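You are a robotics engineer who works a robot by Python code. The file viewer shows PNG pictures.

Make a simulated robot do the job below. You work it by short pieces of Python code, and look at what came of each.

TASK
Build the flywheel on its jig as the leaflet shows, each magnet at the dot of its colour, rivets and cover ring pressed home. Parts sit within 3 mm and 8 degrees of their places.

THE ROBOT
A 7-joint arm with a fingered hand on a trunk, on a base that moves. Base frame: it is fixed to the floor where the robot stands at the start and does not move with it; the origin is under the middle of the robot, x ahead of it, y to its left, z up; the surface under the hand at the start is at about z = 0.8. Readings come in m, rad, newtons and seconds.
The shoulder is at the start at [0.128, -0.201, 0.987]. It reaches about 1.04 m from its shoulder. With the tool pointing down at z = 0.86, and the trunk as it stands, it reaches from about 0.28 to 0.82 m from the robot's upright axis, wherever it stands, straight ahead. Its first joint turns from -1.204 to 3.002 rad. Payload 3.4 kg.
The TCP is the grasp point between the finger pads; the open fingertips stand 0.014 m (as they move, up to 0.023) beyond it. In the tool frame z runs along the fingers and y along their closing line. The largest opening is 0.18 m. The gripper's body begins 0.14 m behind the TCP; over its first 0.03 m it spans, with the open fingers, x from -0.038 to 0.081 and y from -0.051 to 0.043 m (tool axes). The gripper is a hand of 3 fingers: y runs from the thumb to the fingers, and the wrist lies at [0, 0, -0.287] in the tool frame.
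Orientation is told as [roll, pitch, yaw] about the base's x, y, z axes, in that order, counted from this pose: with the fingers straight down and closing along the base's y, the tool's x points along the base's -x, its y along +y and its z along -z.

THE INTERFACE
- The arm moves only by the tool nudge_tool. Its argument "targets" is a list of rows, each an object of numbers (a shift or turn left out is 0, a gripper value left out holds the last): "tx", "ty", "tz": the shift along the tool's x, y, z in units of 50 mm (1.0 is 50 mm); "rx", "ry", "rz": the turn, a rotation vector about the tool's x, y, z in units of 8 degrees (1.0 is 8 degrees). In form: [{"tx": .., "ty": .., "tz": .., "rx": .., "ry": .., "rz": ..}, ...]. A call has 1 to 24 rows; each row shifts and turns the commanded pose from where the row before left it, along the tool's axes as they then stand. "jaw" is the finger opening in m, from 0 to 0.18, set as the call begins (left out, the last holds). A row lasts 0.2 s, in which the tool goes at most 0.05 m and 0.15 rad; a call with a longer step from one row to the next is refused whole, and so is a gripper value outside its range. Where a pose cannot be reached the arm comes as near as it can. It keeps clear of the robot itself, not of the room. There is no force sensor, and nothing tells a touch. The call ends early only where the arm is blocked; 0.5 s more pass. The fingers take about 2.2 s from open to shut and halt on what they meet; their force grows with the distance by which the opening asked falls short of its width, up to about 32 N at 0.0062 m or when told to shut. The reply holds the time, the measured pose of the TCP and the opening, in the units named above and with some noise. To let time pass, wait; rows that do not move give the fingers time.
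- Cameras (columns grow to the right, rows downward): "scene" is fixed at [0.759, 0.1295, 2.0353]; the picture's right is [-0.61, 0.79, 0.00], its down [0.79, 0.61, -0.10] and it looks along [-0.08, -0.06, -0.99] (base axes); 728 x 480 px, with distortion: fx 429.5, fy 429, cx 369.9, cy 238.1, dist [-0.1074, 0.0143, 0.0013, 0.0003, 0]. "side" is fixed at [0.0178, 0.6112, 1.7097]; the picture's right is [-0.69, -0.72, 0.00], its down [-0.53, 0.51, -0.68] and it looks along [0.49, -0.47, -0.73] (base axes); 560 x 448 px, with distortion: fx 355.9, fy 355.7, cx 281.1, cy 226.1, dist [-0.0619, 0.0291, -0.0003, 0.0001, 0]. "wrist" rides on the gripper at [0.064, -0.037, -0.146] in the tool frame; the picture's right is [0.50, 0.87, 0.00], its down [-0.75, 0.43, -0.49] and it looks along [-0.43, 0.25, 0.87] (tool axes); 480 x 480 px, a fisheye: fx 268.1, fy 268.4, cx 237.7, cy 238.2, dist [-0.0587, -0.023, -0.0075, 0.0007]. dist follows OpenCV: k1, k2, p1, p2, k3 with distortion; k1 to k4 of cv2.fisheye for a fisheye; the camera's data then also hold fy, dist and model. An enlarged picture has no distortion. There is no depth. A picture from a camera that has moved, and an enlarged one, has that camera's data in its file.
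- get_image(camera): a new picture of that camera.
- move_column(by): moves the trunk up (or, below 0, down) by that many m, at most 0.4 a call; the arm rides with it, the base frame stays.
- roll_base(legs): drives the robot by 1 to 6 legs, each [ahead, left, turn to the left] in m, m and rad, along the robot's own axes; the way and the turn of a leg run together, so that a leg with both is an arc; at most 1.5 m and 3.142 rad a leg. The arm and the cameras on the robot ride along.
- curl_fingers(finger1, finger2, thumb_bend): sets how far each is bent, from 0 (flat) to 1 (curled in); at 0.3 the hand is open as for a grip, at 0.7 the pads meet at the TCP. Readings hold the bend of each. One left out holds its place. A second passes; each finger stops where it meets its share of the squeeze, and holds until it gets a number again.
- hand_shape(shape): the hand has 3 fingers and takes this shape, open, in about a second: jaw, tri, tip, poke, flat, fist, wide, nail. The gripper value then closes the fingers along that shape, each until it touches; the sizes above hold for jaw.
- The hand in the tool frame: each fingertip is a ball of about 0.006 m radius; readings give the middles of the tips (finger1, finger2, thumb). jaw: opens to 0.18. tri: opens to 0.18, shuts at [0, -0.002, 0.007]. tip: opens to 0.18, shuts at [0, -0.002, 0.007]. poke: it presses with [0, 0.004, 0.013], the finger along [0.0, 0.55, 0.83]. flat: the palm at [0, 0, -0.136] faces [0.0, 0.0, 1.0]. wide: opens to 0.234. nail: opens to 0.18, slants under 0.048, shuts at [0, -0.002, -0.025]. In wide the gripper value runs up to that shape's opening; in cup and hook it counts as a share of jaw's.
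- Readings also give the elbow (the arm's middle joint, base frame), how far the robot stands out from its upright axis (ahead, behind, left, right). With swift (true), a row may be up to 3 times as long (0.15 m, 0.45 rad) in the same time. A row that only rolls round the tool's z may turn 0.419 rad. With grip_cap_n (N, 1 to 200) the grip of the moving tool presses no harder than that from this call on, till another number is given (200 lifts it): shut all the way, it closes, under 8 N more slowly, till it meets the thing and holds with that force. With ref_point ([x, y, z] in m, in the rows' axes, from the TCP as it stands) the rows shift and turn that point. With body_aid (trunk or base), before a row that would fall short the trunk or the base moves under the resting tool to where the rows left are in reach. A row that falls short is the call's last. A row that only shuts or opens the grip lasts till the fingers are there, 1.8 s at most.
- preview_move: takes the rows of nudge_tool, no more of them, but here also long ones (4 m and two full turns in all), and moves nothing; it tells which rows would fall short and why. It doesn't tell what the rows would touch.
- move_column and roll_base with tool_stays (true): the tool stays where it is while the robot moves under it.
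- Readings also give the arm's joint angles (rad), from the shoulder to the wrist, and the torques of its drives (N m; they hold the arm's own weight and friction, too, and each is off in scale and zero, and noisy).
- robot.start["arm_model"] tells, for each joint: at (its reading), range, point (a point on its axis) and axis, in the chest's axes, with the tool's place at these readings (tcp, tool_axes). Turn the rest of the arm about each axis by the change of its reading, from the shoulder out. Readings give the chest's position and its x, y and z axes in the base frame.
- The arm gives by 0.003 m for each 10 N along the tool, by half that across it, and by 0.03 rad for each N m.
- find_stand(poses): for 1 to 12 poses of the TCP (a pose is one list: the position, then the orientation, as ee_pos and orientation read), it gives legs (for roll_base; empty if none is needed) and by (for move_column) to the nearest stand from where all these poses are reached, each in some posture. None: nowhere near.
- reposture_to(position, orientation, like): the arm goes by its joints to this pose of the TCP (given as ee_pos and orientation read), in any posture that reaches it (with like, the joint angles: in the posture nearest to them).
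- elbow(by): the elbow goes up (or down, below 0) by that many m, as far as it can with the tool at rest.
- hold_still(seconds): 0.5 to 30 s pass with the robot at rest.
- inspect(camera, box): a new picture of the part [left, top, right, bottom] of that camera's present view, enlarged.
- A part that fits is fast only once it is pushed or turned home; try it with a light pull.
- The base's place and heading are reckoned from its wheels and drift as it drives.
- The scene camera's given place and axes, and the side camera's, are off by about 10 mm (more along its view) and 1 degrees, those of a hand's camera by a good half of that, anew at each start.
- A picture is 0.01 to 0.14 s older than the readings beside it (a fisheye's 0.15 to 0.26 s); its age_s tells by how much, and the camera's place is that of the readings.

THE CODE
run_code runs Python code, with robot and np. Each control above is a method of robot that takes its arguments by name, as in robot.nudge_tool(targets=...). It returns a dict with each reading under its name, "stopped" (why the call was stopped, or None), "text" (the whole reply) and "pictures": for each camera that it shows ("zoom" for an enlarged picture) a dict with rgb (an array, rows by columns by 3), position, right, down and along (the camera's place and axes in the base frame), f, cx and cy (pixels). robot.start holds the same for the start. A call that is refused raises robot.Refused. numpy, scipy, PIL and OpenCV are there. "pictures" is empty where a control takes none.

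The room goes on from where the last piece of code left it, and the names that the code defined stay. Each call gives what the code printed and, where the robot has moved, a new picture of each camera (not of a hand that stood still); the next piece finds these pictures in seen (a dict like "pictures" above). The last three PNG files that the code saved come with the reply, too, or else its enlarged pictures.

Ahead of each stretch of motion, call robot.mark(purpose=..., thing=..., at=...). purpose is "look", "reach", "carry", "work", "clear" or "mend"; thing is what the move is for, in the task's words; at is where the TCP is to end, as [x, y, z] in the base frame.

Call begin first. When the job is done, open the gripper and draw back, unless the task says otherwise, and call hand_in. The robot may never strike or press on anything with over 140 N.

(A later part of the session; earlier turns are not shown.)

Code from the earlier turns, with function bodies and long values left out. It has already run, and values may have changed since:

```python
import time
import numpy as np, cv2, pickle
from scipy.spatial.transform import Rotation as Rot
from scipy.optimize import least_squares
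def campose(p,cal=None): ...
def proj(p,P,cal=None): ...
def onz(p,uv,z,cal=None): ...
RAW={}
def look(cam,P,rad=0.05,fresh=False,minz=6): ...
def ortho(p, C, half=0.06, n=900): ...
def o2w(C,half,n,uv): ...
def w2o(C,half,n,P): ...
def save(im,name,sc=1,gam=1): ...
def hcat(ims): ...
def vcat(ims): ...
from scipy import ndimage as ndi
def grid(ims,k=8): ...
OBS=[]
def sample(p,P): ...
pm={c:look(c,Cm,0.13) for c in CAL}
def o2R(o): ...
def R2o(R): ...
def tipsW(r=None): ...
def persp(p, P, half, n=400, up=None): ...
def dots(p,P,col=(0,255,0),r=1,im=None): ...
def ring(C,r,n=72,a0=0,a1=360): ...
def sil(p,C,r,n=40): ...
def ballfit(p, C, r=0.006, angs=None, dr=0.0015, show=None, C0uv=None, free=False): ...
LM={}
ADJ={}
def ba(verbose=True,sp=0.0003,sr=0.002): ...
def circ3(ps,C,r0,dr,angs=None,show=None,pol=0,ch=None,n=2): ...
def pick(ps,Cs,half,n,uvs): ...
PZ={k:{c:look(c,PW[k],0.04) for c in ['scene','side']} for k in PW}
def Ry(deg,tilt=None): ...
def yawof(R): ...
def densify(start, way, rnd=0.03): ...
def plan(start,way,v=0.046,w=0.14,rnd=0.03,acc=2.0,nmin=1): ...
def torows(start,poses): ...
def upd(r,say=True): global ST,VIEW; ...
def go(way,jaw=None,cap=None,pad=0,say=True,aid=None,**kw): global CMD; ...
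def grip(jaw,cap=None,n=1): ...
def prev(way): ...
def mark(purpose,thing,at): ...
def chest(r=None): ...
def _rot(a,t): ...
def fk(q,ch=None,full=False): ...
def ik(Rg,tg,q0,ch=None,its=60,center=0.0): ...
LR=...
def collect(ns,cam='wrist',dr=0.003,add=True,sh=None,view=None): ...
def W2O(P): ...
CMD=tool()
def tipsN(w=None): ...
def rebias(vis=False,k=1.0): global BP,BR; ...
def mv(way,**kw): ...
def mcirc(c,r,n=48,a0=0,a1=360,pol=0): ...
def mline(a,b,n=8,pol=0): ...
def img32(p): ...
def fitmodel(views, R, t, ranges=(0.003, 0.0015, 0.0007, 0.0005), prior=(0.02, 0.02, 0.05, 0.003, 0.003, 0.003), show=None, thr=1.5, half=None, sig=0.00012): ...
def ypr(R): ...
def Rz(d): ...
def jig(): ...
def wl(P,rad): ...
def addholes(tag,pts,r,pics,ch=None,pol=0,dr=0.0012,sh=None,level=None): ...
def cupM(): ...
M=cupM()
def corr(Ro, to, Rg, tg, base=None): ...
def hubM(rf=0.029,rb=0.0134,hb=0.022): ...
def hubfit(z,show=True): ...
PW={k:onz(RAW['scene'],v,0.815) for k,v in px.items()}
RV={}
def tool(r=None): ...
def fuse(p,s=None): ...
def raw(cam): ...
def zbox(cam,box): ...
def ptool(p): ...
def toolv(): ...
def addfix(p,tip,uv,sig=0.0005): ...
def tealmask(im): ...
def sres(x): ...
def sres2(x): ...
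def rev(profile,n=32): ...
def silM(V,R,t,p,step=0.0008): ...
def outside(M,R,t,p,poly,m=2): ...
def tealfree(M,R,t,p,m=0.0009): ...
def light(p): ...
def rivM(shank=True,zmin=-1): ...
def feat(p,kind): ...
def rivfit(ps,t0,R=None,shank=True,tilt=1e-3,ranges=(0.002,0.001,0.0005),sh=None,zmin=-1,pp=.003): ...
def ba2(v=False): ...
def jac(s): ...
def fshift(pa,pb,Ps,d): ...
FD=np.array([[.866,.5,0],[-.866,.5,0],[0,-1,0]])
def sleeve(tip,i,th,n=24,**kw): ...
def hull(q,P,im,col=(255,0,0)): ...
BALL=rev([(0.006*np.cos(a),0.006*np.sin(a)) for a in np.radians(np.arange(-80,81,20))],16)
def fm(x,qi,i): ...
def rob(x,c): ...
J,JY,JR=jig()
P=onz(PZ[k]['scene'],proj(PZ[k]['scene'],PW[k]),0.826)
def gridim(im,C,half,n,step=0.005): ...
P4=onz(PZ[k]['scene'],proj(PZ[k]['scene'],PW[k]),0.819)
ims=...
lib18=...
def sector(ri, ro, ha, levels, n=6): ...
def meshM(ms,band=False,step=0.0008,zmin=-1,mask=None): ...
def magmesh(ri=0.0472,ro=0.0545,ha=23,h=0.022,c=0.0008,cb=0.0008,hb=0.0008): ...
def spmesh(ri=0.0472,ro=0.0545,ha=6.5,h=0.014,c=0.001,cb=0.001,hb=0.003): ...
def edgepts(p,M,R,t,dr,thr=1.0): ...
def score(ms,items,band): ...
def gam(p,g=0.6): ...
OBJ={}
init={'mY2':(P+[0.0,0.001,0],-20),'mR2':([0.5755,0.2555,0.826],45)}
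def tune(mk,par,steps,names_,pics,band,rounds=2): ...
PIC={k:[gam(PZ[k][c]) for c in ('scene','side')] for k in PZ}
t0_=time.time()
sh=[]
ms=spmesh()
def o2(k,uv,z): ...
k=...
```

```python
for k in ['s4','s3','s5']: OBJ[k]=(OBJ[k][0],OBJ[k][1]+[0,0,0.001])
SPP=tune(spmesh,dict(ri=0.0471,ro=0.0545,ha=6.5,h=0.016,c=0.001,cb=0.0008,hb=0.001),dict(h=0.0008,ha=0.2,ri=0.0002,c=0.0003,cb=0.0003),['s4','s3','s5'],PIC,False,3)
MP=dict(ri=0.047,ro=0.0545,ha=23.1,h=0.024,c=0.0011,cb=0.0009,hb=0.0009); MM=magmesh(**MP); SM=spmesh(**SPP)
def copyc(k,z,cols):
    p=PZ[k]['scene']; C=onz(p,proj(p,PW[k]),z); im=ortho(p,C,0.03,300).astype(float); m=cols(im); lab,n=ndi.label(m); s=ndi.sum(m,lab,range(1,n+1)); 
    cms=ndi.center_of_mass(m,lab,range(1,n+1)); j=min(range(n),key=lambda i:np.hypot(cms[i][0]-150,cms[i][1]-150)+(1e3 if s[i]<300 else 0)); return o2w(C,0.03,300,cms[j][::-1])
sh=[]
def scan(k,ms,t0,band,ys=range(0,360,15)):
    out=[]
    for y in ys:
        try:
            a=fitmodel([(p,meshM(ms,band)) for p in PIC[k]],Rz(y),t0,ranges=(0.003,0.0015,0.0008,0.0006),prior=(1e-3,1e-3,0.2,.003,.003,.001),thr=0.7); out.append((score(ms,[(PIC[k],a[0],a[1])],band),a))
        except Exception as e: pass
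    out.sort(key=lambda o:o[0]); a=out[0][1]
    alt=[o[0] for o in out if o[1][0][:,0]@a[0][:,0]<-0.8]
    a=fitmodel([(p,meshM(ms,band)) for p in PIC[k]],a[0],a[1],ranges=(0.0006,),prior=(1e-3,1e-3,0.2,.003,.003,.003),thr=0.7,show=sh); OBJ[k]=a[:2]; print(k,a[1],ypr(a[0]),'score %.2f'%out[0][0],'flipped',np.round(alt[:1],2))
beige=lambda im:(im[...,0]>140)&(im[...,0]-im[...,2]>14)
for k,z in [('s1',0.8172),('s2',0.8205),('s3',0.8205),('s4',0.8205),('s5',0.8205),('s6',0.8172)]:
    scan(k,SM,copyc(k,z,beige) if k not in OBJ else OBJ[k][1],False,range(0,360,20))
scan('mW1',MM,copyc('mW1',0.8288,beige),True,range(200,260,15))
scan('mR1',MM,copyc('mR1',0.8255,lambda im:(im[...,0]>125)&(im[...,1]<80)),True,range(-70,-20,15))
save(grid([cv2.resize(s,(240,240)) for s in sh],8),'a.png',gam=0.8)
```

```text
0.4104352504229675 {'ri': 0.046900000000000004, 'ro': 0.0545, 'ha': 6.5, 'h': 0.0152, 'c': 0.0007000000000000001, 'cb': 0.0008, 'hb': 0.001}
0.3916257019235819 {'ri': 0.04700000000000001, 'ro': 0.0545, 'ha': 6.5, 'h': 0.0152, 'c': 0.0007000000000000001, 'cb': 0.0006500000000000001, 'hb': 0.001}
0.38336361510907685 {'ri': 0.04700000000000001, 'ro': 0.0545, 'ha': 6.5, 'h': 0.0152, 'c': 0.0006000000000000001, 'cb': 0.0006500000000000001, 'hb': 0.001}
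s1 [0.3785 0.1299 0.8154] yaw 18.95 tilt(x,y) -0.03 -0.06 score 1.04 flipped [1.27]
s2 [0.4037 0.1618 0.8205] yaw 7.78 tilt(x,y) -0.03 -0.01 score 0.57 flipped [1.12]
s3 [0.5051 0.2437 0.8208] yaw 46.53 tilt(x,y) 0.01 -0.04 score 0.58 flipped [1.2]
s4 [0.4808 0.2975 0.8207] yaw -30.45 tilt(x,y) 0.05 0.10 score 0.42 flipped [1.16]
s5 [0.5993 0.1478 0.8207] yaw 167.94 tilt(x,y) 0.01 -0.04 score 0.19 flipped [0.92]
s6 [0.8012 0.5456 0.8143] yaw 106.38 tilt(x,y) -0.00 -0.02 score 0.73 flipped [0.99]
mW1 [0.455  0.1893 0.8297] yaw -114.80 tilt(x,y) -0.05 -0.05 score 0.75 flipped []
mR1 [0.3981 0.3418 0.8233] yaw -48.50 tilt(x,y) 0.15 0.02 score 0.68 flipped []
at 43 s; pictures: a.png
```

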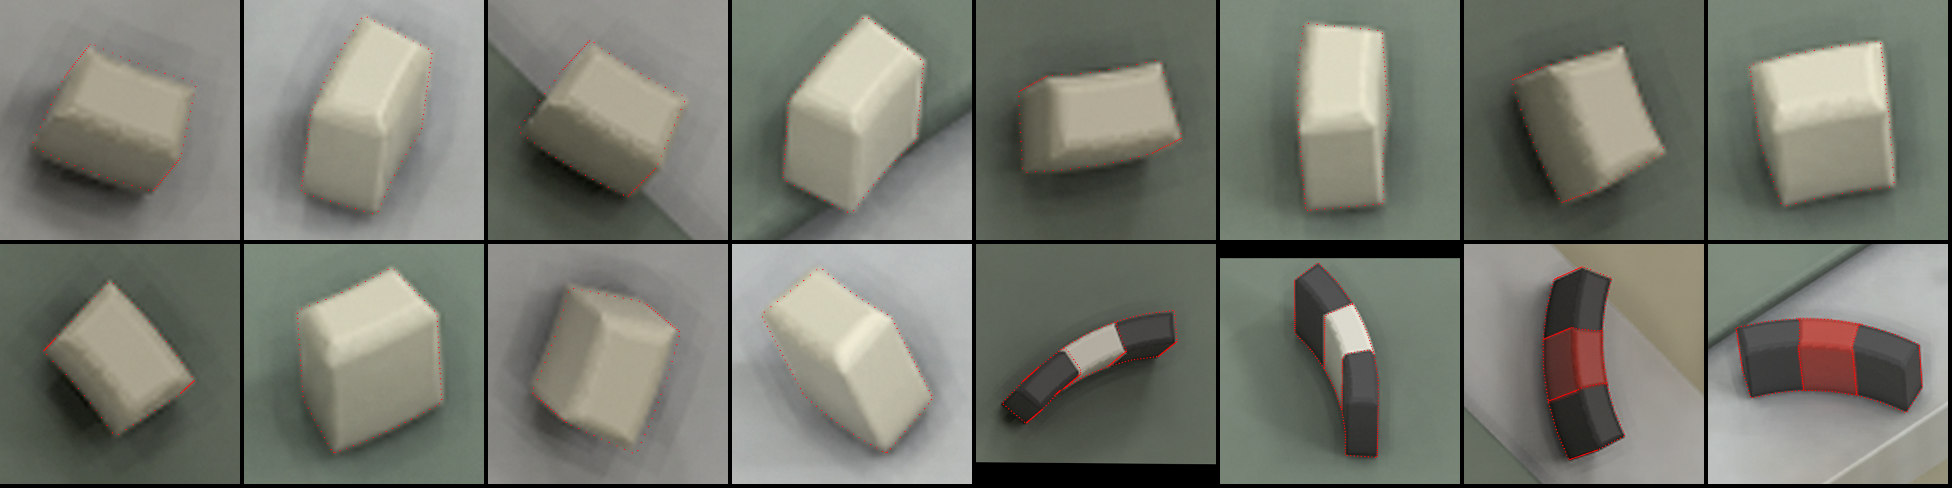

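```python
lib19=r'''
from scipy.spatial import ConvexHull
def slant(i,r):
    return np.interp(r,[0.007,0.018,0.0335,0.062,0.081,0.096],[47,44,39.5,28,18,9] if i<2 else [32,29.4,25.5,16,9,3])
def _surf(V,step):
    H=ConvexHull(V); out=[V[H.vertices]]
    for s in H.simplices:
        a,b,c=V[s]; n=int(np.ceil(max(np.linalg.norm(a-b),np.linalg.norm(a-c),np.linalg.norm(b-c))/step))
        if n>1:
            u,v=np.mgrid[:n+1,:n+1]; k=(u+v<=n); out.append(a+np.outer(u[k]/n,b-a)+np.outer(v[k]/n,c-a))
    P=np.vstack(out); _,ix=np.unique(np.round(P/step*1.2),axis=0,return_index=True); return P[ix]
_FC={}
def fingerpts(i,r,step=0.0016):
    key=(i,round(r*4000),step)
    if key not in _FC:
        tip=FD[i]*r+[0,0,0.007]; th=slant(i,r); o=FD[i]; z=np.array([0,0,1.])
        up=lambda d:o*np.sin(np.radians(d))-z*np.cos(np.radians(d))
        j1=tip+up(th)*(0.035 if i<2 else 0.033); j2=j1+up(th*0.55-9 if i<2 else th-3)*0.045; B=BALL*1.3
        _FC[key]=np.vstack([_surf(BALL+tip,step*0.7),_surf(sleeve(tip,i,th,n=24),step),_surf(np.vstack([BALL+tip+up(th)*0.015,B+j1]),step*2.2),_surf(np.vstack([B+j1,B*1.15+j2]),step*3)])
    return _FC[key]
def handpts(rs,step=0.0016): return np.vstack([fingerpts(i,r,step) for i,r in enumerate(rs) if r is not None])
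def _c2(a,b): return np.hypot(np.maximum(a,0),np.maximum(b,0))+np.minimum(np.maximum(a,b),0)
def sd_cyl(c,r,z0,z1,ri=None):
    def f(P):
        d=np.hypot(P[:,0]-c[0],P[:,1]-c[1]); a=d-r if ri is None else np.maximum(d-r,ri-d)
        return _c2(a,np.maximum(P[:,2]-z1,z0-P[:,2]))
    return f
def sd_box(c,yaw,hx,hy,z0,z1):
    R=Rz(yaw)
    def f(P):
        q=np.abs((P-[c[0],c[1],0])@R); return _c2(_c2(q[:,0]-hx,q[:,1]-hy),np.maximum(P[:,2]-z1,z0-P[:,2]))
    return f
def sd_sec(R,t,ri,ro,ha,h,**kw):
    rm=(ri+ro)/2
    def f(P):
        q=(P-t)@R; x=q[:,0]+rm; y=np.abs(q[:,1]); d=np.hypot(x,y); s=y*np.cos(np.radians(ha))-x*np.sin(np.radians(ha))
        return _c2(_c2(np.maximum(d-ro,ri-d),s),np.maximum(q[:,2],-h-q[:,2]))
    return f
def clear(P,env,skip=()):
    d={k:float(f(P).min()) for k,f in env.items() if k not in skip}; k=min(d,key=d.get); return d[k],k
def pol(r,a,z): return np.array([J[0]+r*np.cos(np.radians(JY+a)),J[1]+r*np.sin(np.radians(JY+a)),z])
def bend(r): return float(0.7-0.4*(r-0.006)/0.09)
'''
open('lib19.py','w').write(lib19); exec(lib19)
# check heights of cup and hub with the fixed cameras
pc_=[look(c,J+[0,0,0.03],0.07) for c in ('scene','side')]
MHb=hubM(); a=fitmodel([(p,MHb) for p in pc_],Rz(JY-90),J+[0,0,0.0187],ranges=(0.0015,0.0007,0.0005),prior=(.002,.002,.03,.003,.003,.003)); print('hub',a[1],ypr(a[0]))
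a=fitmodel([(p,M[40:220]) for p in pc_],Rz(JY),J+[0,0,0.0147],ranges=(0.0015,0.0007,0.0005),prior=(.002,.002,.0001,.003,.003,.003)); print('cup',a[1],ypr(a[0]))
pm_=dict(pm['scene']); im=ortho(pm_,[0.55,0.28,0.8053],0.2,800); save(im,'a.png')
# support of each finger toward the pinch direction
for i,j in ((0,2),(2,0)):
    r=0.0135; d=(FD[j]-FD[i]); d/=np.linalg.norm(d); tip=FD[i]*r+[0,0,0.007]; S=_surf(sleeve(tip,i,slant(i,r)),0.0005)-tip
    k=(S@d).argmax(); print(i,'sleeve reach',(S@d).max(),'at z',S[k,2],'side',np.cross(d,S[k])[2])
```

```text
hub [ 0.5003 -0.023   0.8302] yaw -96.86 tilt(x,y) 0.09 0.02
cup [ 0.5002 -0.0227  0.8267] yaw -5.92 tilt(x,y) -0.18 0.40
0 sleeve reach 0.005298425350073551 at z -0.0003983906854496174 side 0.005131740206407898
2 sleeve reach 0.005446208382143703 at z -0.0006552155059508314 side -0.002647568699906481
at 43 s; pictures: a.png
```

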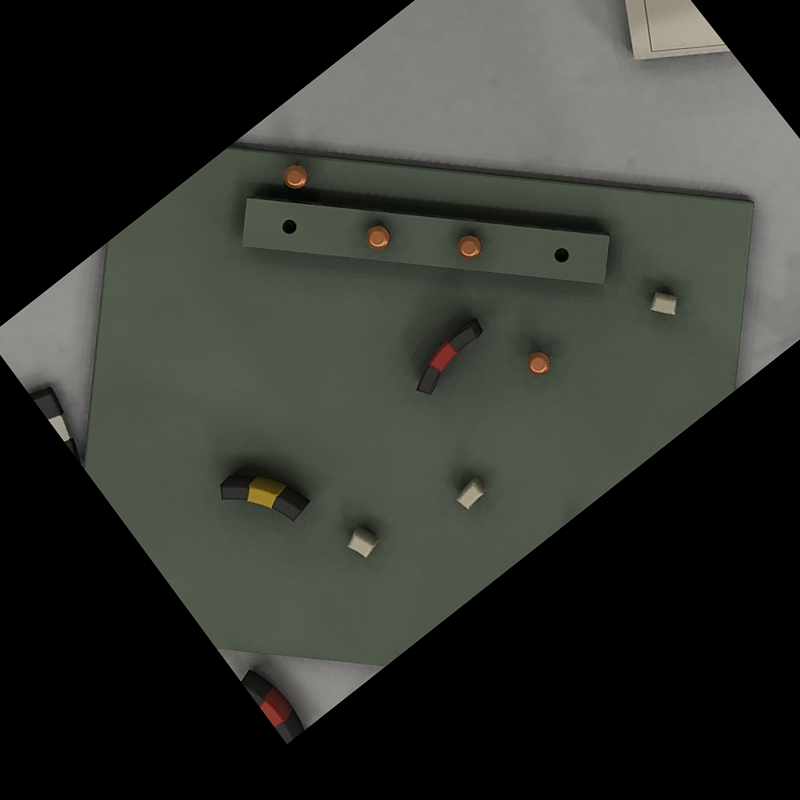

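```python
ZT=0.7998; ZM=0.8053; ZF=0.8263
ENV=dict(table=lambda P:P[:,2]-ZT, mat=sd_box([0.5416,0.2753],-5.92,0.125,0.16,0.79,ZM), rack=sd_box([0.6308,0.2659],-5.92,0.012,0.091,0.8,0.8183),
 plate=sd_box(J,JY,0.096,0.096,0.79,0.8116), floor=sd_cyl(J,0.058,0.81,ZF), wall=sd_cyl(J,0.0581,0.82,ZF+0.025,0.0548), flange=sd_cyl(J,0.029,0.82,ZF+0.004),
 boss=sd_cyl(J,0.0135,0.82,ZF+0.026), spindle=sd_cyl(J,0.007,0.82,0.859), pin0=sd_cyl(pol(0.039,0,0),0.003,0.82,0.8366), pin1=sd_cyl(pol(0.039,180,0),0.003,0.82,0.8366))
for k in ['r1','r2','r3','r4']: ENV[k]=sd_cyl(RV[k+'f'],0.0057,RV[k+'f'][2]-0.0177,RV[k+'f'][2])
for k in OBJ: ENV[k]=sd_sec(*OBJ[k],**(MP if k[0]=='m' else SPP))
ENV['mY1']=sd_box([0.402,0.262],-22,0.013,0.023,0.79,0.813); ENV['mW2']=sd_box([0.533,0.458],20,0.023,0.013,0.79,0.812)
PA=np.array([0.5,0.8660254,0]); PO=np.array([0.8660254,-0.5,0])
def pinchR(az,tau=0,kap=0):
    # az: world direction of the side between the two pinching fingers; tau>0 leans the palm that way
    return Ry(az-210)@Rot.from_rotvec(-np.radians(tau)*PA*-1).as_matrix()@Rot.from_rotvec(np.radians(kap)*PO).as_matrix()
def pinchT(R,C,r): return np.asarray(C)-R@(PO*r/2+[0,0,0.007])
print('check: palm offset for tau=10',-(pinchR(0,10)@[0,0,1]))
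```

```text
check: palm offset for tau=10 [-0.1736 -0.      0.9848]
at 43 s; pictures: none, as the robot has not moved
```

```python
lib20=r'''
PA=np.array([0.5,0.8660254,0]); PO=np.array([0.8660254,-0.5,0])
def pinchR(az,tau=0,kap=0):
    return Ry(az-210)@Rot.from_rotvec(-np.radians(tau)*PA).as_matrix()@Rot.from_rotvec(np.radians(kap)*PO).as_matrix()
def pinchT(R,C,r): return np.asarray(C)-R@(PO*r/2+[0,0,0.007])
def pclear(R,t,r,r2,env,skip=(),dro=0.003,step=0.0016):
    P=np.vstack([handpts([r,r2,r],step),handpts([r+dro,None,r+dro],step)]); return clear(P@R.T+t,env,skip)
'''
open('lib20.py','w').write(lib20); exec(lib20)
print(-(pinchR(0,10)@[0,0,1]))
EJ={k:ENV[k] for k in ['plate','floor','wall','flange','boss','spindle','pin0','pin1']}
rp=0.0113/0.866
for ha in (45,135):
  print('hole',ha)
  for d in (0.004,0.006):
    out=[]
    for de in range(-40,41,10):
        for tau in (-30,-20,-10,0,10):
            for kap in (-6,0,6):
                R=pinchR(JY+ha+de,tau,kap); C=pol(0.0215,ha,ZF+0.004-d+0.0177-0.003); t=pinchT(R,C,rp)
                c,k=pclear(R,t,rp,None,EJ); out.append((round(c*1000,1),k,de,tau,kap))
    out.sort(reverse=True); print(d,out[:8]); print('   kap0',[o for o in out if o[4]==0][:6])
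```

```text
[0.1736 0.     0.9848]
hole 45
0.004 [(0.3, 'pin0', 20, -30, -6), (0.1, 'pin0', 20, -10, -6), (0.1, 'boss', -20, -20, -6), (-0.0, 'pin0', 20, -20, -6), (-0.1, 'pin0', -20, -30, 0), (-0.3, 'pin0', -10, -30, -6), (-0.3, 'pin0', -20, -10, -6), (-0.3, 'boss', -20, -30, -6)]
   kap0 [(-0.1, 'pin0', -20, -30, 0), (-0.5, 'boss', 20, -30, 0), (-0.6, 'pin0', 20, -10, 0), (-0.6, 'pin0', 20, -20, 0), (-0.9, 'pin0', -20, -20, 0), (-1.0, 'pin0', 20, 0, 0)]
0.006 [(-0.3, 'boss', -20, -30, -6), (-0.6, 'pin0', -20, -20, -6), (-0.8, 'pin0', 20, -30, -6), (-1.0, 'pin0', -20, -10, -6), (-1.1, 'pin0', -10, -30, -6), (-1.1, 'pin0', -20, -30, 0), (-1.2, 'flange', 20, -20, -6), (-1.3, 'pin0', 20, -10, 0)]
   kap0 [(-1.1, 'pin0', -20, -30, 0), (-1.3, 'pin0', 20, -10, 0), (-1.3, 'pin0', 20, -30, 0), (-1.4, 'pin0', 20, -20, 0), (-1.5, 'pin0', -20, -20, 0), (-1.6, 'pin0', 20, 10, 0)]
hole 135
0.004 [(0.6, 'flange', 10, -30, 6), (0.2, 'pin1', -20, -20, 0), (0.1, 'pin1', -20, -30, 0), (0.1, 'flange', 10, -20, 6), (0.1, 'boss', 20, -20, 0), (-0.1, 'flange', 0, -30, 6), (-0.2, 'pin1', 10, -30, 0), (-0.2, 'pin1', -20, -10, 0)]
   kap0 [(0.2, 'pin1', -20, -20, 0), (0.1, 'pin1', -20, -30, 0), (0.1, 'boss', 20, -20, 0), (-0.2, 'pin1', 10, -30, 0), (-0.2, 'pin1', -20, -10, 0), (-0.4, 'wall', 20, -10, 0)]
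0.006 [(-0.5, 'boss', 20, -30, 0), (-0.6, 'pin1', 20, -20, 0), (-0.6, 'boss', 20, -20, 6), (-0.9, 'flange', 10, -30, 6), (-0.9, 'flange', -20, -30, 0), (-1.0, 'wall', 20, -10, 6), (-1.0, 'flange', 10, -20, 6), (-1.2, 'wall', 20, 0, 6)]
   kap0 [(-0.5, 'boss', 20, -30, 0), (-0.6, 'pin1', 20, -20, 0), (-0.9, 'flange', -20, -30, 0), (-1.2, 'pin1', 20, -10, 0), (-1.4, 'flange', -20, -20, 0), (-1.5, 'pin1', 10, -30, 0)]
at 43 s; pictures: none, as the robot has not moved
```

```python
G=0.0027
for ha in (45,135):
    print('hole',ha)
    for tau in (-3,5):
        out=[]
        for de in range(-35,36,5):
            R=pinchR(JY+ha+de,tau); C=pol(0.0215,ha,ZF+0.004-0.0035+0.0177-G); t=pinchT(R,C,rp)
            c,k=pclear(R,t,rp,None,EJ,dro=0.002)
            sp=[(round(clear(handpts([None,r2,None])@R.T+t,EJ)[0]*1000,1)) for r2 in (0.036,0.04,0.045,0.085,0.096)]
            out.append((de,round(c*1000,1),k,sp))
        print(' tau',tau); [print('   ',o) for o in out if o[1]>-1.2]
for k in ['r1','r2','r3','r4']:
    print(k)
    out=[]
    for az in range(0,360,10):
        R=pinchR(az,0); C=RV[k+'f']-[0,0,G]; t=pinchT(R,C,rp)
        c,kk=pclear(R,t,rp,None,ENV,skip=[k],dro=0.004)
        sp=[(round(clear(handpts([None,r2,None])@R.T+t,ENV)[0]*1000)) for r2 in (0.04,0.096)]
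        if c>0.001: out.append((az,round(c*1000,1),kk,sp))
    print(out)
```

```text
hole 45
 tau -3
    (-25, -0.5, 'boss', [-2.6, -2.2, -2.6, 8.4, 18.9])
    (-20, -0.7, 'pin0', [-2.2, -2.7, -2.7, 7.5, 18.4])
    (20, -0.6, 'pin0', [-0.5, 1.7, -1.6, 7.6, 18.5])
    (25, -0.8, 'boss', [-0.1, 1.4, -1.6, 8.5, 18.9])
 tau 5
    (-25, -0.5, 'boss', [-0.1, -0.0, 0.2, 8.2, 19.1])
    (-20, -1.1, 'pin0', [1.6, 1.3, 0.9, 7.3, 18.2])
    (20, -0.9, 'pin0', [3.9, 4.3, 0.9, 7.4, 18.3])
    (25, -0.9, 'wall', [5.2, 3.4, 0.2, 8.2, 19.1])
hole 135
 tau -3
    (-25, -0.5, 'boss', [-0.1, 1.4, -1.6, 8.4, 18.9])
    (-20, 0.2, 'pin1', [-0.5, 1.7, -1.6, 7.5, 18.4])
    (-15, -0.6, 'pin1', [-0.7, 1.3, -1.4, 6.8, 17.7])
    (-10, -0.7, 'pin1', [-0.9, 1.0, -0.7, 6.3, 17.2])
    (-5, -1.0, 'pin1', [-1.0, 0.8, -0.4, 5.9, 16.9])
    (10, -1.0, 'pin1', [-0.9, 1.0, -0.7, 6.3, 17.3])
    (15, -0.8, 'pin1', [-0.7, -0.1, -1.4, 6.9, 17.8])
    (20, -0.1, 'pin1', [-2.2, -2.7, -2.2, 7.6, 18.5])
    (25, -0.8, 'boss', [-2.3, -2.4, -2.6, 8.5, 18.9])
 tau 5
    (-25, -0.5, 'boss', [5.2, 3.4, 0.2, 8.2, 19.1])
    (-20, -0.3, 'flange', [4.0, 4.3, 0.9, 7.3, 18.2])
    (-15, -0.5, 'pin1', [2.9, 5.1, 1.7, 6.6, 17.5])
    (-10, -1.0, 'pin1', [2.0, 5.7, 2.3, 6.0, 17.0])
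    (15, -0.9, 'pin1', [2.8, 3.7, 1.8, 6.7, 17.6])
    (20, -0.3, 'pin1', [1.6, 1.2, 0.9, 7.4, 18.3])
    (25, -0.9, 'wall', [-0.1, -0.1, 0.2, 8.2, 19.1])
r1
[(20, 2.4, 'mR2', [4, -3]), (30, 3.2, 'mat', [4, 9]), (40, 3.2, 'mat', [4, 9]), (50, 3.2, 'mat', [4, 9]), (60, 3.2, 'mat', [4, 9]), (70, 3.2, 'mat', [4, 9]), (80, 3.2, 'mat', [4, 9]), (90, 3.2, 'mat', [4, 9]), (100, 3.2, 'mat', [4, 9]), (110, 1.3, 'mR2', [-2, 9]), (170, 3.2, 'mat', [-9, 14]), (180, 3.2, 'mat', [-9, 13]), (190, 3.2, 'mat', [-9, 11]), (200, 3.2, 'mat', [-8, 9]), (210, 3.2, 'mat', [-7, 9]), (220, 3.2, 'mat', [-4, 0]), (230, 3.2, 'mat', [1, -5]), (240, 3.2, 'mat', [0, -4]), (250, 3.2, 'mat', [-4, 5]), (260, 3.2, 'mat', [-4, 9]), (270, 3.2, 'mat', [-4, 9]), (280, 3.2, 'mat', [-4, 9]), (290, 3.2, 'mat', [-4, 9]), (300, 3.2, 'mat', [2, 9]), (310, 3.2, 'mat', [4, 5]), (320, 3.2, 'mat', [4, 2])]
r2
[]
r3
[]
r4
[(0, 2.9, 'mat', [4, 8]), (350, 2.9, 'mat', [4, 8])]
at 43 s; pictures: none, as the robot has not moved
```

```python
for k in ['r2','r3']:
  for tau in (-3,5,12):
    out=[]
    for az in range(4,360,10):
        R=pinchR(az,tau); C=RV[k+'f']-[0,0,G]; t=pinchT(R,C,rp)
        c,kk=pclear(R,t,rp,None,ENV,skip=[k],dro=0.003)
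        sp=[(round(clear(handpts([None,r2,None])@R.T+t,ENV)[0]*1000)) for r2 in (0.04,0.096)]
        out.append((round(c*1000,1),az,kk,sp))
    out.sort(reverse=True); print(k,tau,out[:7])
```

```text
r2 -3 [(-0.1, 74, 'rack', [-5, -4]), (-0.2, 244, 'rack', [-2, 0]), (-0.2, 64, 'rack', [-2, 3]), (-0.5, 264, 'rack', [-6, -4]), (-0.6, 84, 'rack', [-6, 5]), (-0.7, 254, 'mR2', [-5, -2]), (-0.9, 234, 'rack', [4, 13])]
r2 5 [(-0.6, 74, 'rack', [2, 8]), (-0.9, 244, 'rack', [2, 8]), (-0.9, 64, 'rack', [3, 12]), (-1.0, 264, 'rack', [-4, 10]), (-1.2, 254, 'mR2', [-3, 8]), (-1.2, 84, 'rack', [2, 13]), (-1.5, 234, 'rack', [8, 17])]
r2 12 [(-1.1, 74, 'rack', [9, 20]), (-1.3, 254, 'mR2', [1, 19]), (-1.5, 264, 'rack', [1, 23]), (-1.5, 84, 'rack', [9, 24]), (-1.6, 244, 'rack', [4, 19]), (-1.6, 64, 'rack', [10, 23]), (-2.2, 274, 'rack', [1, 23])]
r3 -3 [(0.1, 74, 'rack', [-5, -2]), (0.0, 254, 'rack', [-5, 9]), (-0.3, 244, 'rack', [-5, 9]), (-0.3, 64, 'rack', [-2, 7]), (-0.6, 264, 'rack', [-6, 9]), (-0.6, 84, 'rack', [-6, -4]), (-1.0, 234, 'rack', [-5, 14])]
r3 5 [(-0.7, 254, 'rack', [2, 23]), (-0.7, 74, 'rack', [-3, 11]), (-1.0, 244, 'rack', [-1, 23]), (-1.0, 64, 'rack', [2, 13]), (-1.1, 264, 'rack', [2, 23]), (-1.1, 84, 'rack', [-5, 10]), (-1.6, 234, 'rack', [-2, 27])]
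r3 12 [(-1.1, 254, 'rack', [8, 36]), (-1.1, 74, 'rack', [1, 23]), (-1.6, 264, 'rack', [9, 36]), (-1.6, 84, 'rack', [0, 23]), (-1.8, 244, 'rack', [5, 36]), (-1.8, 64, 'rack', [4, 23]), (-2.3, 274, 'rack', [9, 36])]
at 43 s; pictures: none, as the robot has not moved
```

```python
lib21=r'''
def feat(p,kind):
    q=dict(p); f=p['rgb'].astype(np.float32)
    if kind=='cu': g=np.clip((f[...,0]-f[...,1])/(f[...,0]+f[...,1]+20),-0.03,0.14)*900
    if kind=='teal': g=np.clip((f[...,1]+f[...,2]-2*f[...,0])/(f[...,1]+f[...,2]+6),0.12,0.36)*500
    q['_f']=np.repeat(g[...,None],3,2).astype(np.float32); return q
def polarize(M,R,t,p):
    P=M[:,:3]@R.T+t; uv=proj(p,P); tg=proj(p,P+1e-4*M[:,3:6]@R.T)-uv; n=np.stack([tg[:,1],-tg[:,0]],1)
    M=M.copy(); M[:,6]=-np.sign(((uv-uv.mean(0))*n).sum(1)); return M
def fingM(i,r,tip=None):
    tip=FD[i]*r+[0,0,0.007] if tip is None else np.asarray(tip,float); V=np.vstack([sleeve(tip,i,slant(i,r),n=32),BALL+tip])
    return lambda R,t,p:polarize(silM(V,R,t,p,0.0012)[0],R,t,p)
def joint(items,obj=None,oprior=(0.05,0.05,0.05,.003,.003,.003),ranges=(0.0025,0.0012,0.0006,0.0005),hp=(0.0011,0.0007),show=None,half=None,thr=1.2,hand0=None):
    # items: (picture, model, frame[, sigma]); frame 'hand', 'obj' or (R,t). Solves the hand pose and one thing's pose.
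    p0=dict(RAW['wrist'] if 'wrist' in RAW else raw('wrist')); p0['adj']=None; Rh0,th0=ptool(p0); c0=np.array(p0['position'])
    Ro0,to0=(np.eye(3),np.zeros(3)) if obj is None else (obj[0],np.array(obj[1],float))
    pr=np.concatenate([[hp[0]]*3,[hp[1]]*3,oprior]); x=np.zeros(12); xm=np.zeros(12)
    if hand0 is not None: x[3:6]=hand0-th0; xm[3:6]=x[3:6]
    def st(x):
        D=Rot.from_rotvec(x[:3]).as_matrix(); th=th0+x[3:6]; adj=np.concatenate([x[:3],th+D@(c0-th0)-c0])
        return {'hand':(D@Rh0,th),'obj':(Rot.from_rotvec(x[6:9]).as_matrix()@Ro0,to0+x[9:12])},adj
    def setup(it,S,adj):
        p=it[0]
        if p['cam']=='wrist': p['adj']=adj
        return p,(S[it[2]] if isinstance(it[2],str) else it[2])
    for dr in ranges:
        S,adj=st(x); D=[]
        for it in items:
            p,(R,t)=setup(it,S,adj); M=it[1](R,t,p) if callable(it[1]) else it[1]
            if len(M)==0: D.append(None); continue
            P=M[:,:3]@R.T+t; T=M[:,3:6]@R.T; uv=proj(p,P); tg=proj(p,P+1e-4*T)-uv; tg/=np.linalg.norm(tg,axis=1,keepdims=True)+1e-12; n=np.stack([tg[:,1],-tg[:,0]],1)
            Rc,pc_=campose(p); k=p['f']/((P-pc_)@Rc[:,2]); H,W=p['rgb'].shape[:2]
            s=np.linspace(-1,1,41); L=np.maximum(dr*k,2.5); Q=(uv[:,None,:]+n[:,None,:]*(s[None,:]*L[:,None])[...,None]).astype(np.float32); v=0
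            for o in (-1.0,0,1.0):
                Qo=(Q+o*tg[:,None,:]).astype(np.float32); v=v+cv2.remap(img32(p),Qo[...,0],Qo[...,1],cv2.INTER_CUBIC,borderMode=cv2.BORDER_REPLICATE)/3
            g=ndi.gaussian_filter1d(v,max(1.0,0.7*20/np.median(L)),axis=1,order=1,mode='nearest')*(20/L)[:,None,None]
            m=np.linalg.norm(g,axis=-1); m=np.where((M[:,6][:,None]*g.sum(-1)<0),0,m)
            mw=m*np.exp(-0.5*(s/0.9)**2); mw[:,0]=0; mw[:,-1]=0; j=np.clip(mw.argmax(1),1,39); i=np.arange(len(j))
            l,c,r=m[i,j-1],m[i,j],m[i,j+1]; den=l-2*c+r; off=np.clip(np.where(den<-1e-9,0.5*(l-r)/np.where(den<-1e-9,den,-1),0),-1,1)
            E=uv+n*((s[j]+off*0.05)*L)[:,None]
            ok=(c>(thr*6 if it[2]=='hand' else thr))&(j>1)&(j<39)&(uv[:,0]>3)&(uv[:,0]<W-4)&(uv[:,1]>3)&(uv[:,1]<H-4)
            sg=np.maximum(it[3] if len(it)>3 else 0.00012,0.35/k[ok]); wt=min(1.0,np.sqrt(30/max(ok.sum(),1)))
            D.append((M[ok,:3],E[ok],n[ok],k[ok],sg,wt,M))
        def res(x,parts=False):
            S,adj=st(x); out=[]; c=max(1.0,dr/0.0008)
            for it,d in zip(items,D):
                if d is None or len(d[0])==0: out.append(np.zeros(0)); continue
                p,(R,t)=setup(it,S,adj); r=((proj(p,d[0]@R.T+t)-d[1])*d[2]).sum(1)/d[3]
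                out.append(r if parts else d[5]*np.sign(r)*c*np.sqrt(np.log1p((r/d[4]/c)**2)))
            return out if parts else np.concatenate(out+[(x-xm)/pr])
        o=least_squares(res,x,x_scale=[.01]*3+[.001]*3+[.01]*3+[.001]*3); x=o.x
    S,adj=st(x); sd=np.sqrt(np.diag(np.linalg.inv(o.jac.T@o.jac))); rr=res(x,True)
    S['sd']=sd; S['adj']=adj; S['fit']=[(len(r),round(float(np.median(np.abs(r)))*1000,2) if len(r) else None) for r in rr]; S['dh']=x[:6]
    if show is not None:
        G_={}
        for it,d in zip(items,D):
            if d is None: continue
            p,(R,t)=setup(it,S,adj); G_.setdefault(id(p['rgb']),[p,[]])[1].append(d[6][:,:3]@R.T+t)
        for p,L in G_.values():
            P=np.vstack(L)
            if len(P)==0: continue
            c=(P.max(0)+P.min(0))/2; q=persp(p,c,half or max(0.012,np.linalg.norm(P-c,axis=1).max()*1.1),600,up=[0,0,1] if p['cam']=='side' else None); show.append(dots(q,P,(255,0,0),r=1))
    return S
def lmitems(ns,maxd=0.42):
    out=[]; p0=RAW['wrist'] if 'wrist' in RAW else raw('wrist')
    for n in ns:
        uv=proj(p0,LM[n]); d=LM[n]-p0['position']
        if np.hypot(uv[0]-238,uv[1]-238)>225 or np.linalg.norm(d)>maxd: continue
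        u=np.round(uv).astype(int); c=p0['rgb'][u[1]-1:u[1]+2,u[0]-1:u[0]+2].reshape(-1,3).mean(0); b=c.max()
        good={'W':c.min()>120 and c[0]>c[2]+5,'Y':c[0]>1.8*c[2] and c[0]>130,'R':c[0]>2*c[1],'k':b<70}[n[0]]
        if good:
            Mx=mcirc([0,0,0],LR[n],30); out.append((look('wrist',LM[n],LR[n]+0.008),(lambda R,t,p,Mx=Mx:tealfree(Mx,R,t,p)),(np.eye(3),LM[n]),0.00015))
    return out
def curl(r1=None,r2=None,r3=None,say=True):
    a={k:bend(v) for k,v in (('finger1',r1),('finger2',r2),('thumb_bend',r3)) if v is not None}
    return upd(robot.curl_fingers(**a),say)
DOTS=['W1','Y1','R1','W2','Y2','R2']
'''
open('lib21.py','w').write(lib21); exec(lib21)
BP=np.array([-0.0018,0.0012,0.0031]); BR=np.array([-0.0008,0.0012,0.0025])
P=RV['r2f']; R=pinchR(70,2); t=pinchT(R,P-[0,0,0.0023],rp)
mark('mend','rivet',t)
r=mv([([0.629,0.2438,0.858],Ry(149),0.5)],cap=5)
r=curl(0.0165,0.096,0.0165); print(r['text'])
r=mv([(t+[0,0,0.016],R)])
```

```text
t=44.4 pos [0.6305 0.2421 0.8582] yaw 148.80 | err mm [-0.3 -0.5  3.3] mrad [-1.8 -0.5 -1. ] w 0.021 stop None
   q [1.829, 0.045, -1.7, 1.304, -1.428, 1.485, 0.22] tips [[16.3, 10.2, 8.0], [-15.9, 8.9, 7.6], [0.6, -17.8, 8.1]] bend [0.64, 0.65, 0.65]
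t=45.8 pos [0.6306 0.2421 0.8583] yaw 148.80 | err mm [-0.2 -0.5  3.4] mrad [-1.8 -0.5 -1. ] w 0.0148 stop None
   q [1.829, 0.045, -1.7, 1.304, -1.426, 1.485, 0.22] tips [[14.2, 9.1, 7.1], [-35.7, 20.8, 11.4], [0.0, -17.3, 7.1]] bend [0.65, 0.54, 0.65]
clock: 45.8
ee_pos: [0.6306, 0.2421, 0.8583]
orientation: [0.0, 0.002, 2.597]
gripper_width: 0.0148
shape: fingers
bend: [0.65, 0.54, 0.65]
fingertips: [[0.0142, 0.0091, 0.0071], [-0.0357, 0.0208, 0.0114], [0.0, -0.0173, 0.0071]]
joint angles: [1.829, 0.045, -1.7, 1.304, -1.426, 1.485, 0.22]
joint torques: [24.76, 0.41, 9.66, -0.7, 0.79, 0.19, 0.06]
elbow: [0.5441, -0.1008, 1.1744]
trunk travel left (down, up): [-0.239, 0.303]
robot x, y, heading: [0.096, 0.0862, 0.003]
stands out: [0.639, 0.264, 0.26, 0.269]
chest position: [0.1453, 0.0834, 1.1345]
chest axes: [[0.9901, 0.0016, -0.1403], [-0.0015, 1.0, 0.0014], [0.1403, -0.0012, 0.9901]]
t=48.5 pos [0.6269 0.2371 0.8499] yaw -140.42 | err mm [-1.1  1.   3.8] mrad [ 3.  -1.1 -4.8] w 0.0148 stop None
   q [1.794, 0.042, -1.682, 1.295, -1.459, 1.524, -1.016] tips [[14.2, 9.1, 7.1], [-64.2, 36.9, 8.1], [0.0, -17.3, 7.1]] bend [0.65, 0.4, 0.65]
at 49 s; pictures: scene, wrist, side
```

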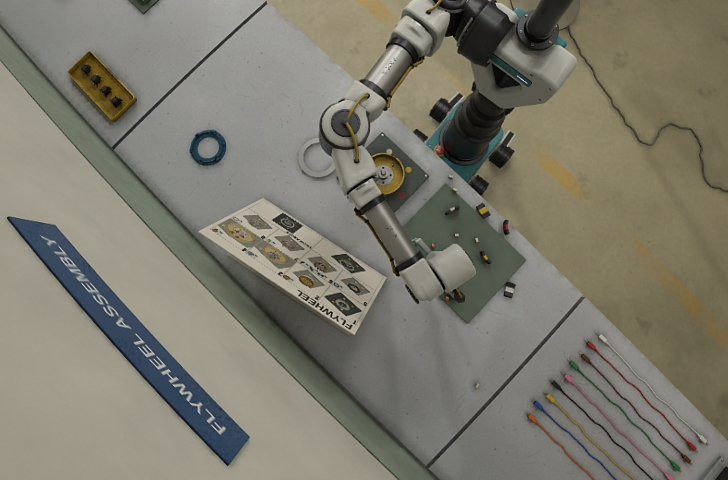

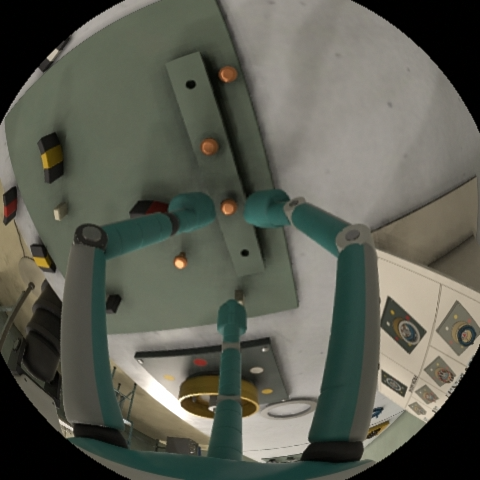

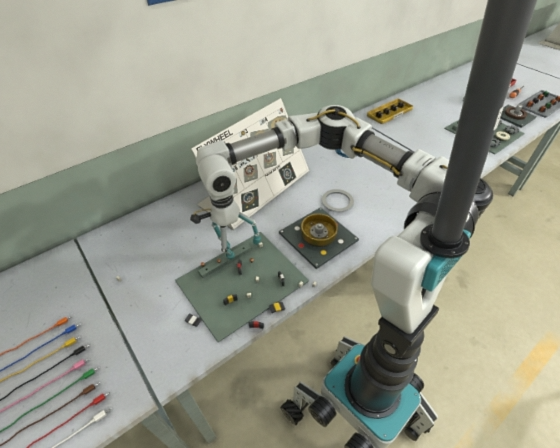

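```python
raw('wrist'); R,t=toolv(); P=RV['r2f']
pw=look('wrist',P+[0,0,0.008],0.04); pd=look('side',t,0.05)
pwt=feat(pw,'teal'); pdt=feat(pd,'teal'); sh=[]
items=[(feat(pw,'cu'),rivM(False),'obj'),(feat(pd,'cu'),rivM(False),'obj')]+[(pdt,fingM(i,0.0165),'hand',0.0002) for i in (0,2)]+lmitems(['k1','k4'])
for k in ['r1','r3','r4']: items.append((feat(look('wrist',RV[k+'f'],0.014),'cu'),rivM(k!='r3'),(np.eye(3),RV[k+'f']),0.0002))
S=joint(items,(np.eye(3),P),oprior=(1e-3,1e-3,1e-4,.0005,.0005,.0005),show=sh)
R,t=S['hand']; print(S['fit'],S['dh'],S['sd'][3:6]); print('rivet',S['obj'][1],'pinch mid',t+R@(PO*rp/2+[0,0,0.007]),'bias',t-CMD[1])
# fingers in the wrist picture
pwt['adj']=S['adj']
for i in (0,2):
    a=fitmodel([(pwt,fingM(i,0.0165))],R,t,ranges=(0.0015,0.0007),prior=(1e-4,1e-4,1e-4,.001,.001,.0001),thr=6,show=sh); print(i,R.T@(a[1]-t)*1000)
save(grid([cv2.resize(s,(400,400)) for s in sh],5)[:,:2000],'a.png',gam=0.8)
```

```text
[(40, 0.07), (1, 0.11), (43, 0.09), (78, 0.23), (30, 0.17), (30, 0.08), (73, 0.09), (40, 0.13), (40, 0.13)] [-0.0016  0.0011 -0.0081  0.      0.0022 -0.0009] [0.     0.     0.0001]
rivet [0.6284 0.2432 0.828 ] pinch mid [0.6298 0.2438 0.8417] bias [-0.0005  0.0018  0.0027]
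0 [ 0.3397  0.6538 -0.0662]
2 [ 0.2668 -0.377  -0.1121]
at 49 s; pictures: a.png
```

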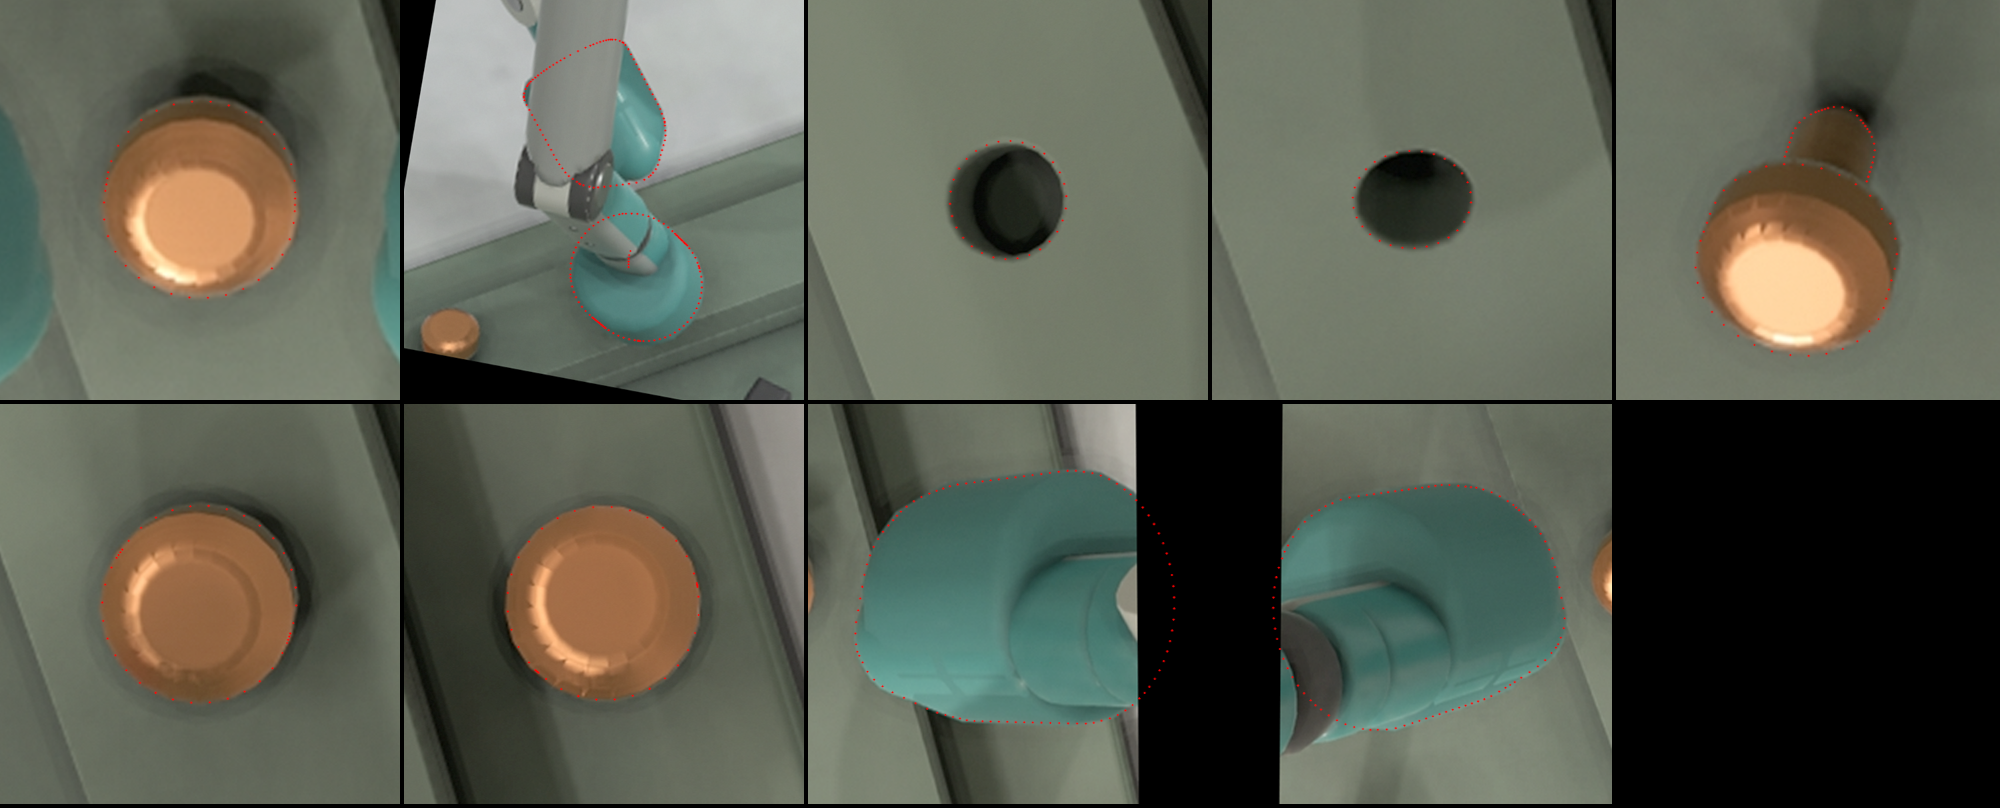

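```python
POFF=np.array([0.0003,0.0001,0])
def pmid(R,t,r): return t+R@(PO*r/2+[0,0,0.007]+POFF)
d=S['obj'][1]-[0,0,0.0023]-pmid(R,t,rp); print(d)
BP=t-CMD[1]
r=go([(CMD[1]+d*[1,1,0.4],CMD[0],0.15),(CMD[1]+d,CMD[0],0.12)],rnd=0.002)
def rivlook(P,rf=0.0165,others=('r1','r3','r4'),lm=('k1','k4'),shank=False,op=(1e-3,1e-3,1e-4,.0005,.0005,.0005),R0_=None,side=True):
    raw('wrist'); R,t=toolv()
    pw=look('wrist',P-[0,0,0.004],0.03); pd=look('side',t,0.05); pdt=feat(pd,'teal'); sh=[]
    items=[(feat(pw,'cu'),rivM(shank),'obj')]+([(feat(pd,'cu'),rivM(shank),'obj')] if side else [])+[(pdt,fingM(i,rf),'hand',0.0003) for i in (0,2)]+lmitems(lm)
    for k in others:
        uv=proj(RAW['wrist'],RV[k+'f'])
        if np.hypot(uv[0]-238,uv[1]-238)<225: items.append((feat(look('wrist',RV[k+'f'],0.014),'cu'),rivM(k not in('r2','r3')),(np.eye(3),RV[k+'f']),0.0002))
    S=joint(items,(np.eye(3) if R0_ is None else R0_,P),oprior=op,show=sh,hp=(0.0025,0.0007),half=0.03)
    R,t=S['hand']; print(S['fit'],S['dh']); print('rivet',S['obj'][1],ypr(S['obj'][0]),'pinch mid',pmid(R,t,rp),'bias',t-CMD[1])
    save(hcat([cv2.resize(s,(700,700)) for s in sh[:2]]),'a.png',gam=0.8); return S
S=rivlook(S['obj'][1])
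```

```text
[-0.0016 -0.0007 -0.016 ]
t=49.7 pos [0.6262 0.2348 0.8338] yaw -140.53 | err mm [-0.2 -0.6  3.6] mrad [ 1.5 -2.4 -6.8] w 0.0148 stop None
   q [1.775, 0.044, -1.696, 1.304, -1.477, 1.503, -1.007] tips [[14.2, 9.1, 7.1], [-66.8, 38.8, 8.0], [0.0, -17.3, 7.1]] bend [0.65, 0.39, 0.65]
[(40, 0.06), (14, 0.04), (43, 0.23), (80, 0.24), (30, 0.1), (30, 0.04), (76, 0.11), (40, 0.12), (40, 0.1)] [-0.0017  0.0016  0.0031 -0.0007  0.0026  0.0001]
rivet [0.6285 0.2433 0.8281] yaw 0.00 tilt(x,y) -0.00 -0.00 pinch mid [0.6278 0.2429 0.8255] bias [-0.001   0.0015  0.0026]
at 50 s; pictures: scene, wrist, side, a.png
```

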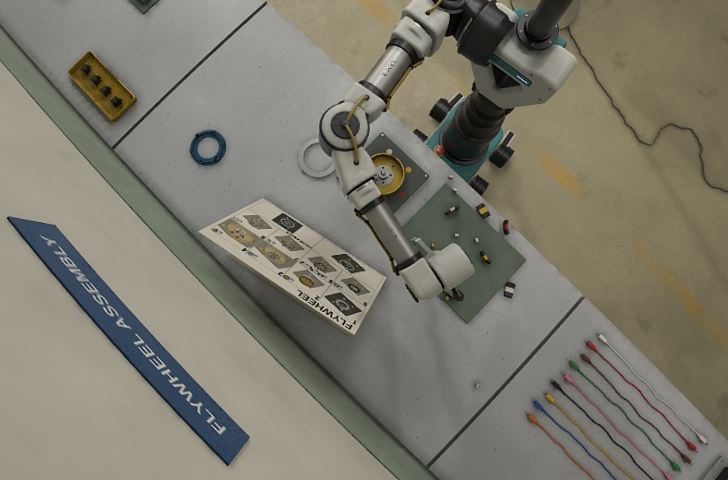

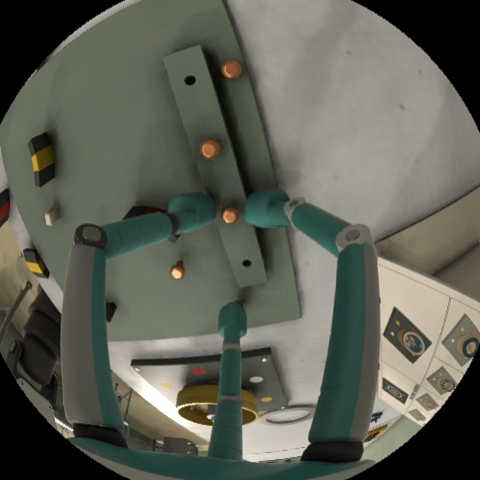

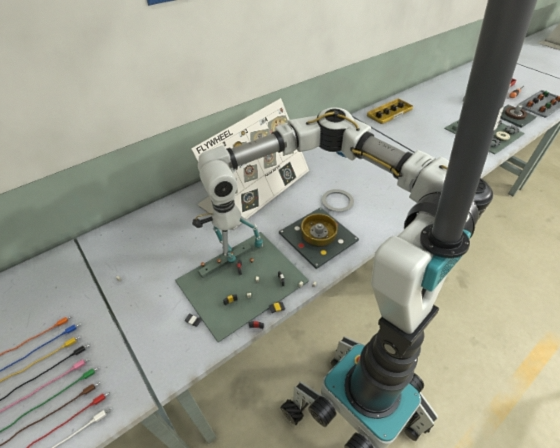

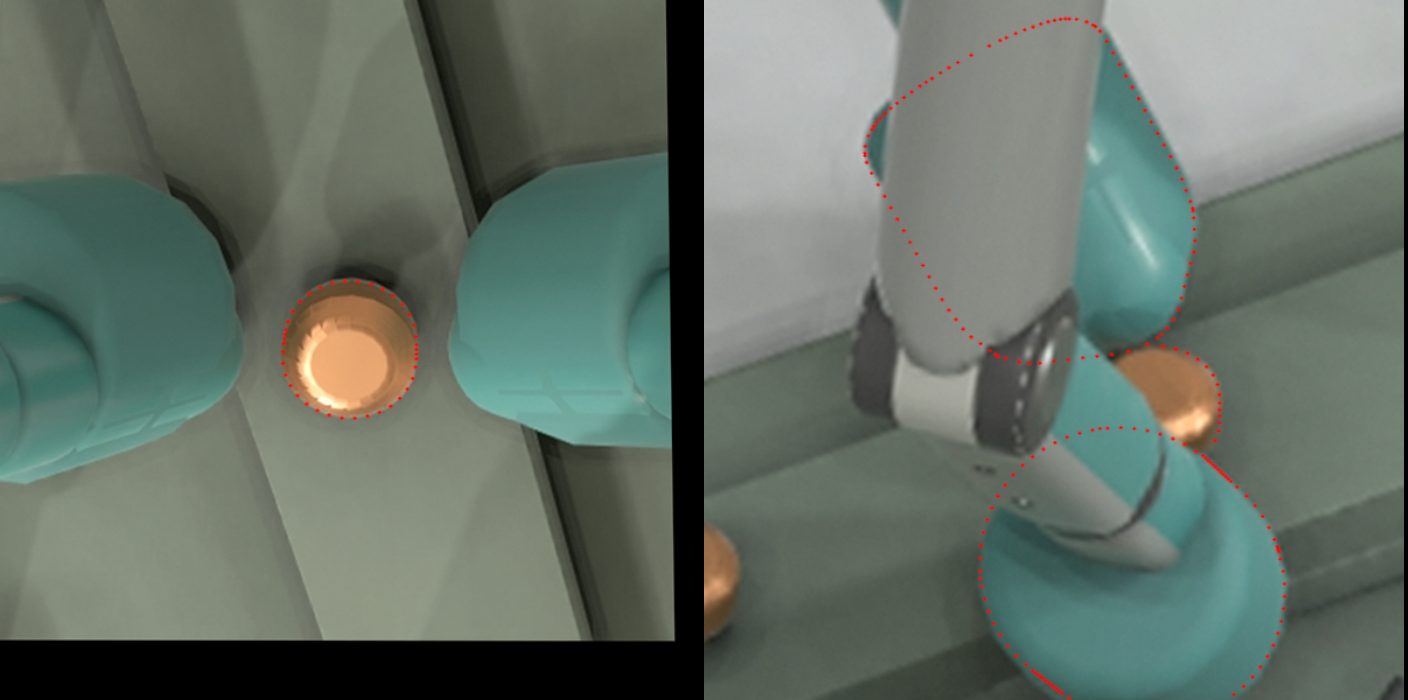

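```python
r=curl(0.0095,None,0.0095)
S=rivlook(S['obj'][1],rf=0.0125,op=(0.05,0.05,1e-4,.001,.001,.0005))
```

```text
t=50.7 pos [0.6257 0.2351 0.8341] yaw -140.42 | err mm [-0.7 -0.3  3.9] mrad [ 3.  -1.1 -4.8] w 0.0125 stop None
   q [1.775, 0.044, -1.696, 1.306, -1.475, 1.503, -1.009] tips [[14.4, 10.0, 8.2], [-68.3, 38.4, 8.9], [-0.8, -14.9, 8.1]] bend [0.65, 0.38, 0.67]
[(40, 0.05), (11, 0.05), (17, 0.4), (15, 0.27), (30, 0.12), (30, 0.04), (76, 0.08), (40, 0.12), (40, 0.09)] [-0.0035  0.0039  0.0025 -0.0005  0.0025  0.    ]
rivet [0.6284 0.2432 0.8282] yaw -0.00 tilt(x,y) -2.71 -2.38 pinch mid [0.6275 0.2432 0.8257] bias [-0.0013  0.0018  0.0028]
at 51 s; pictures: scene, wrist, side, a.png
```

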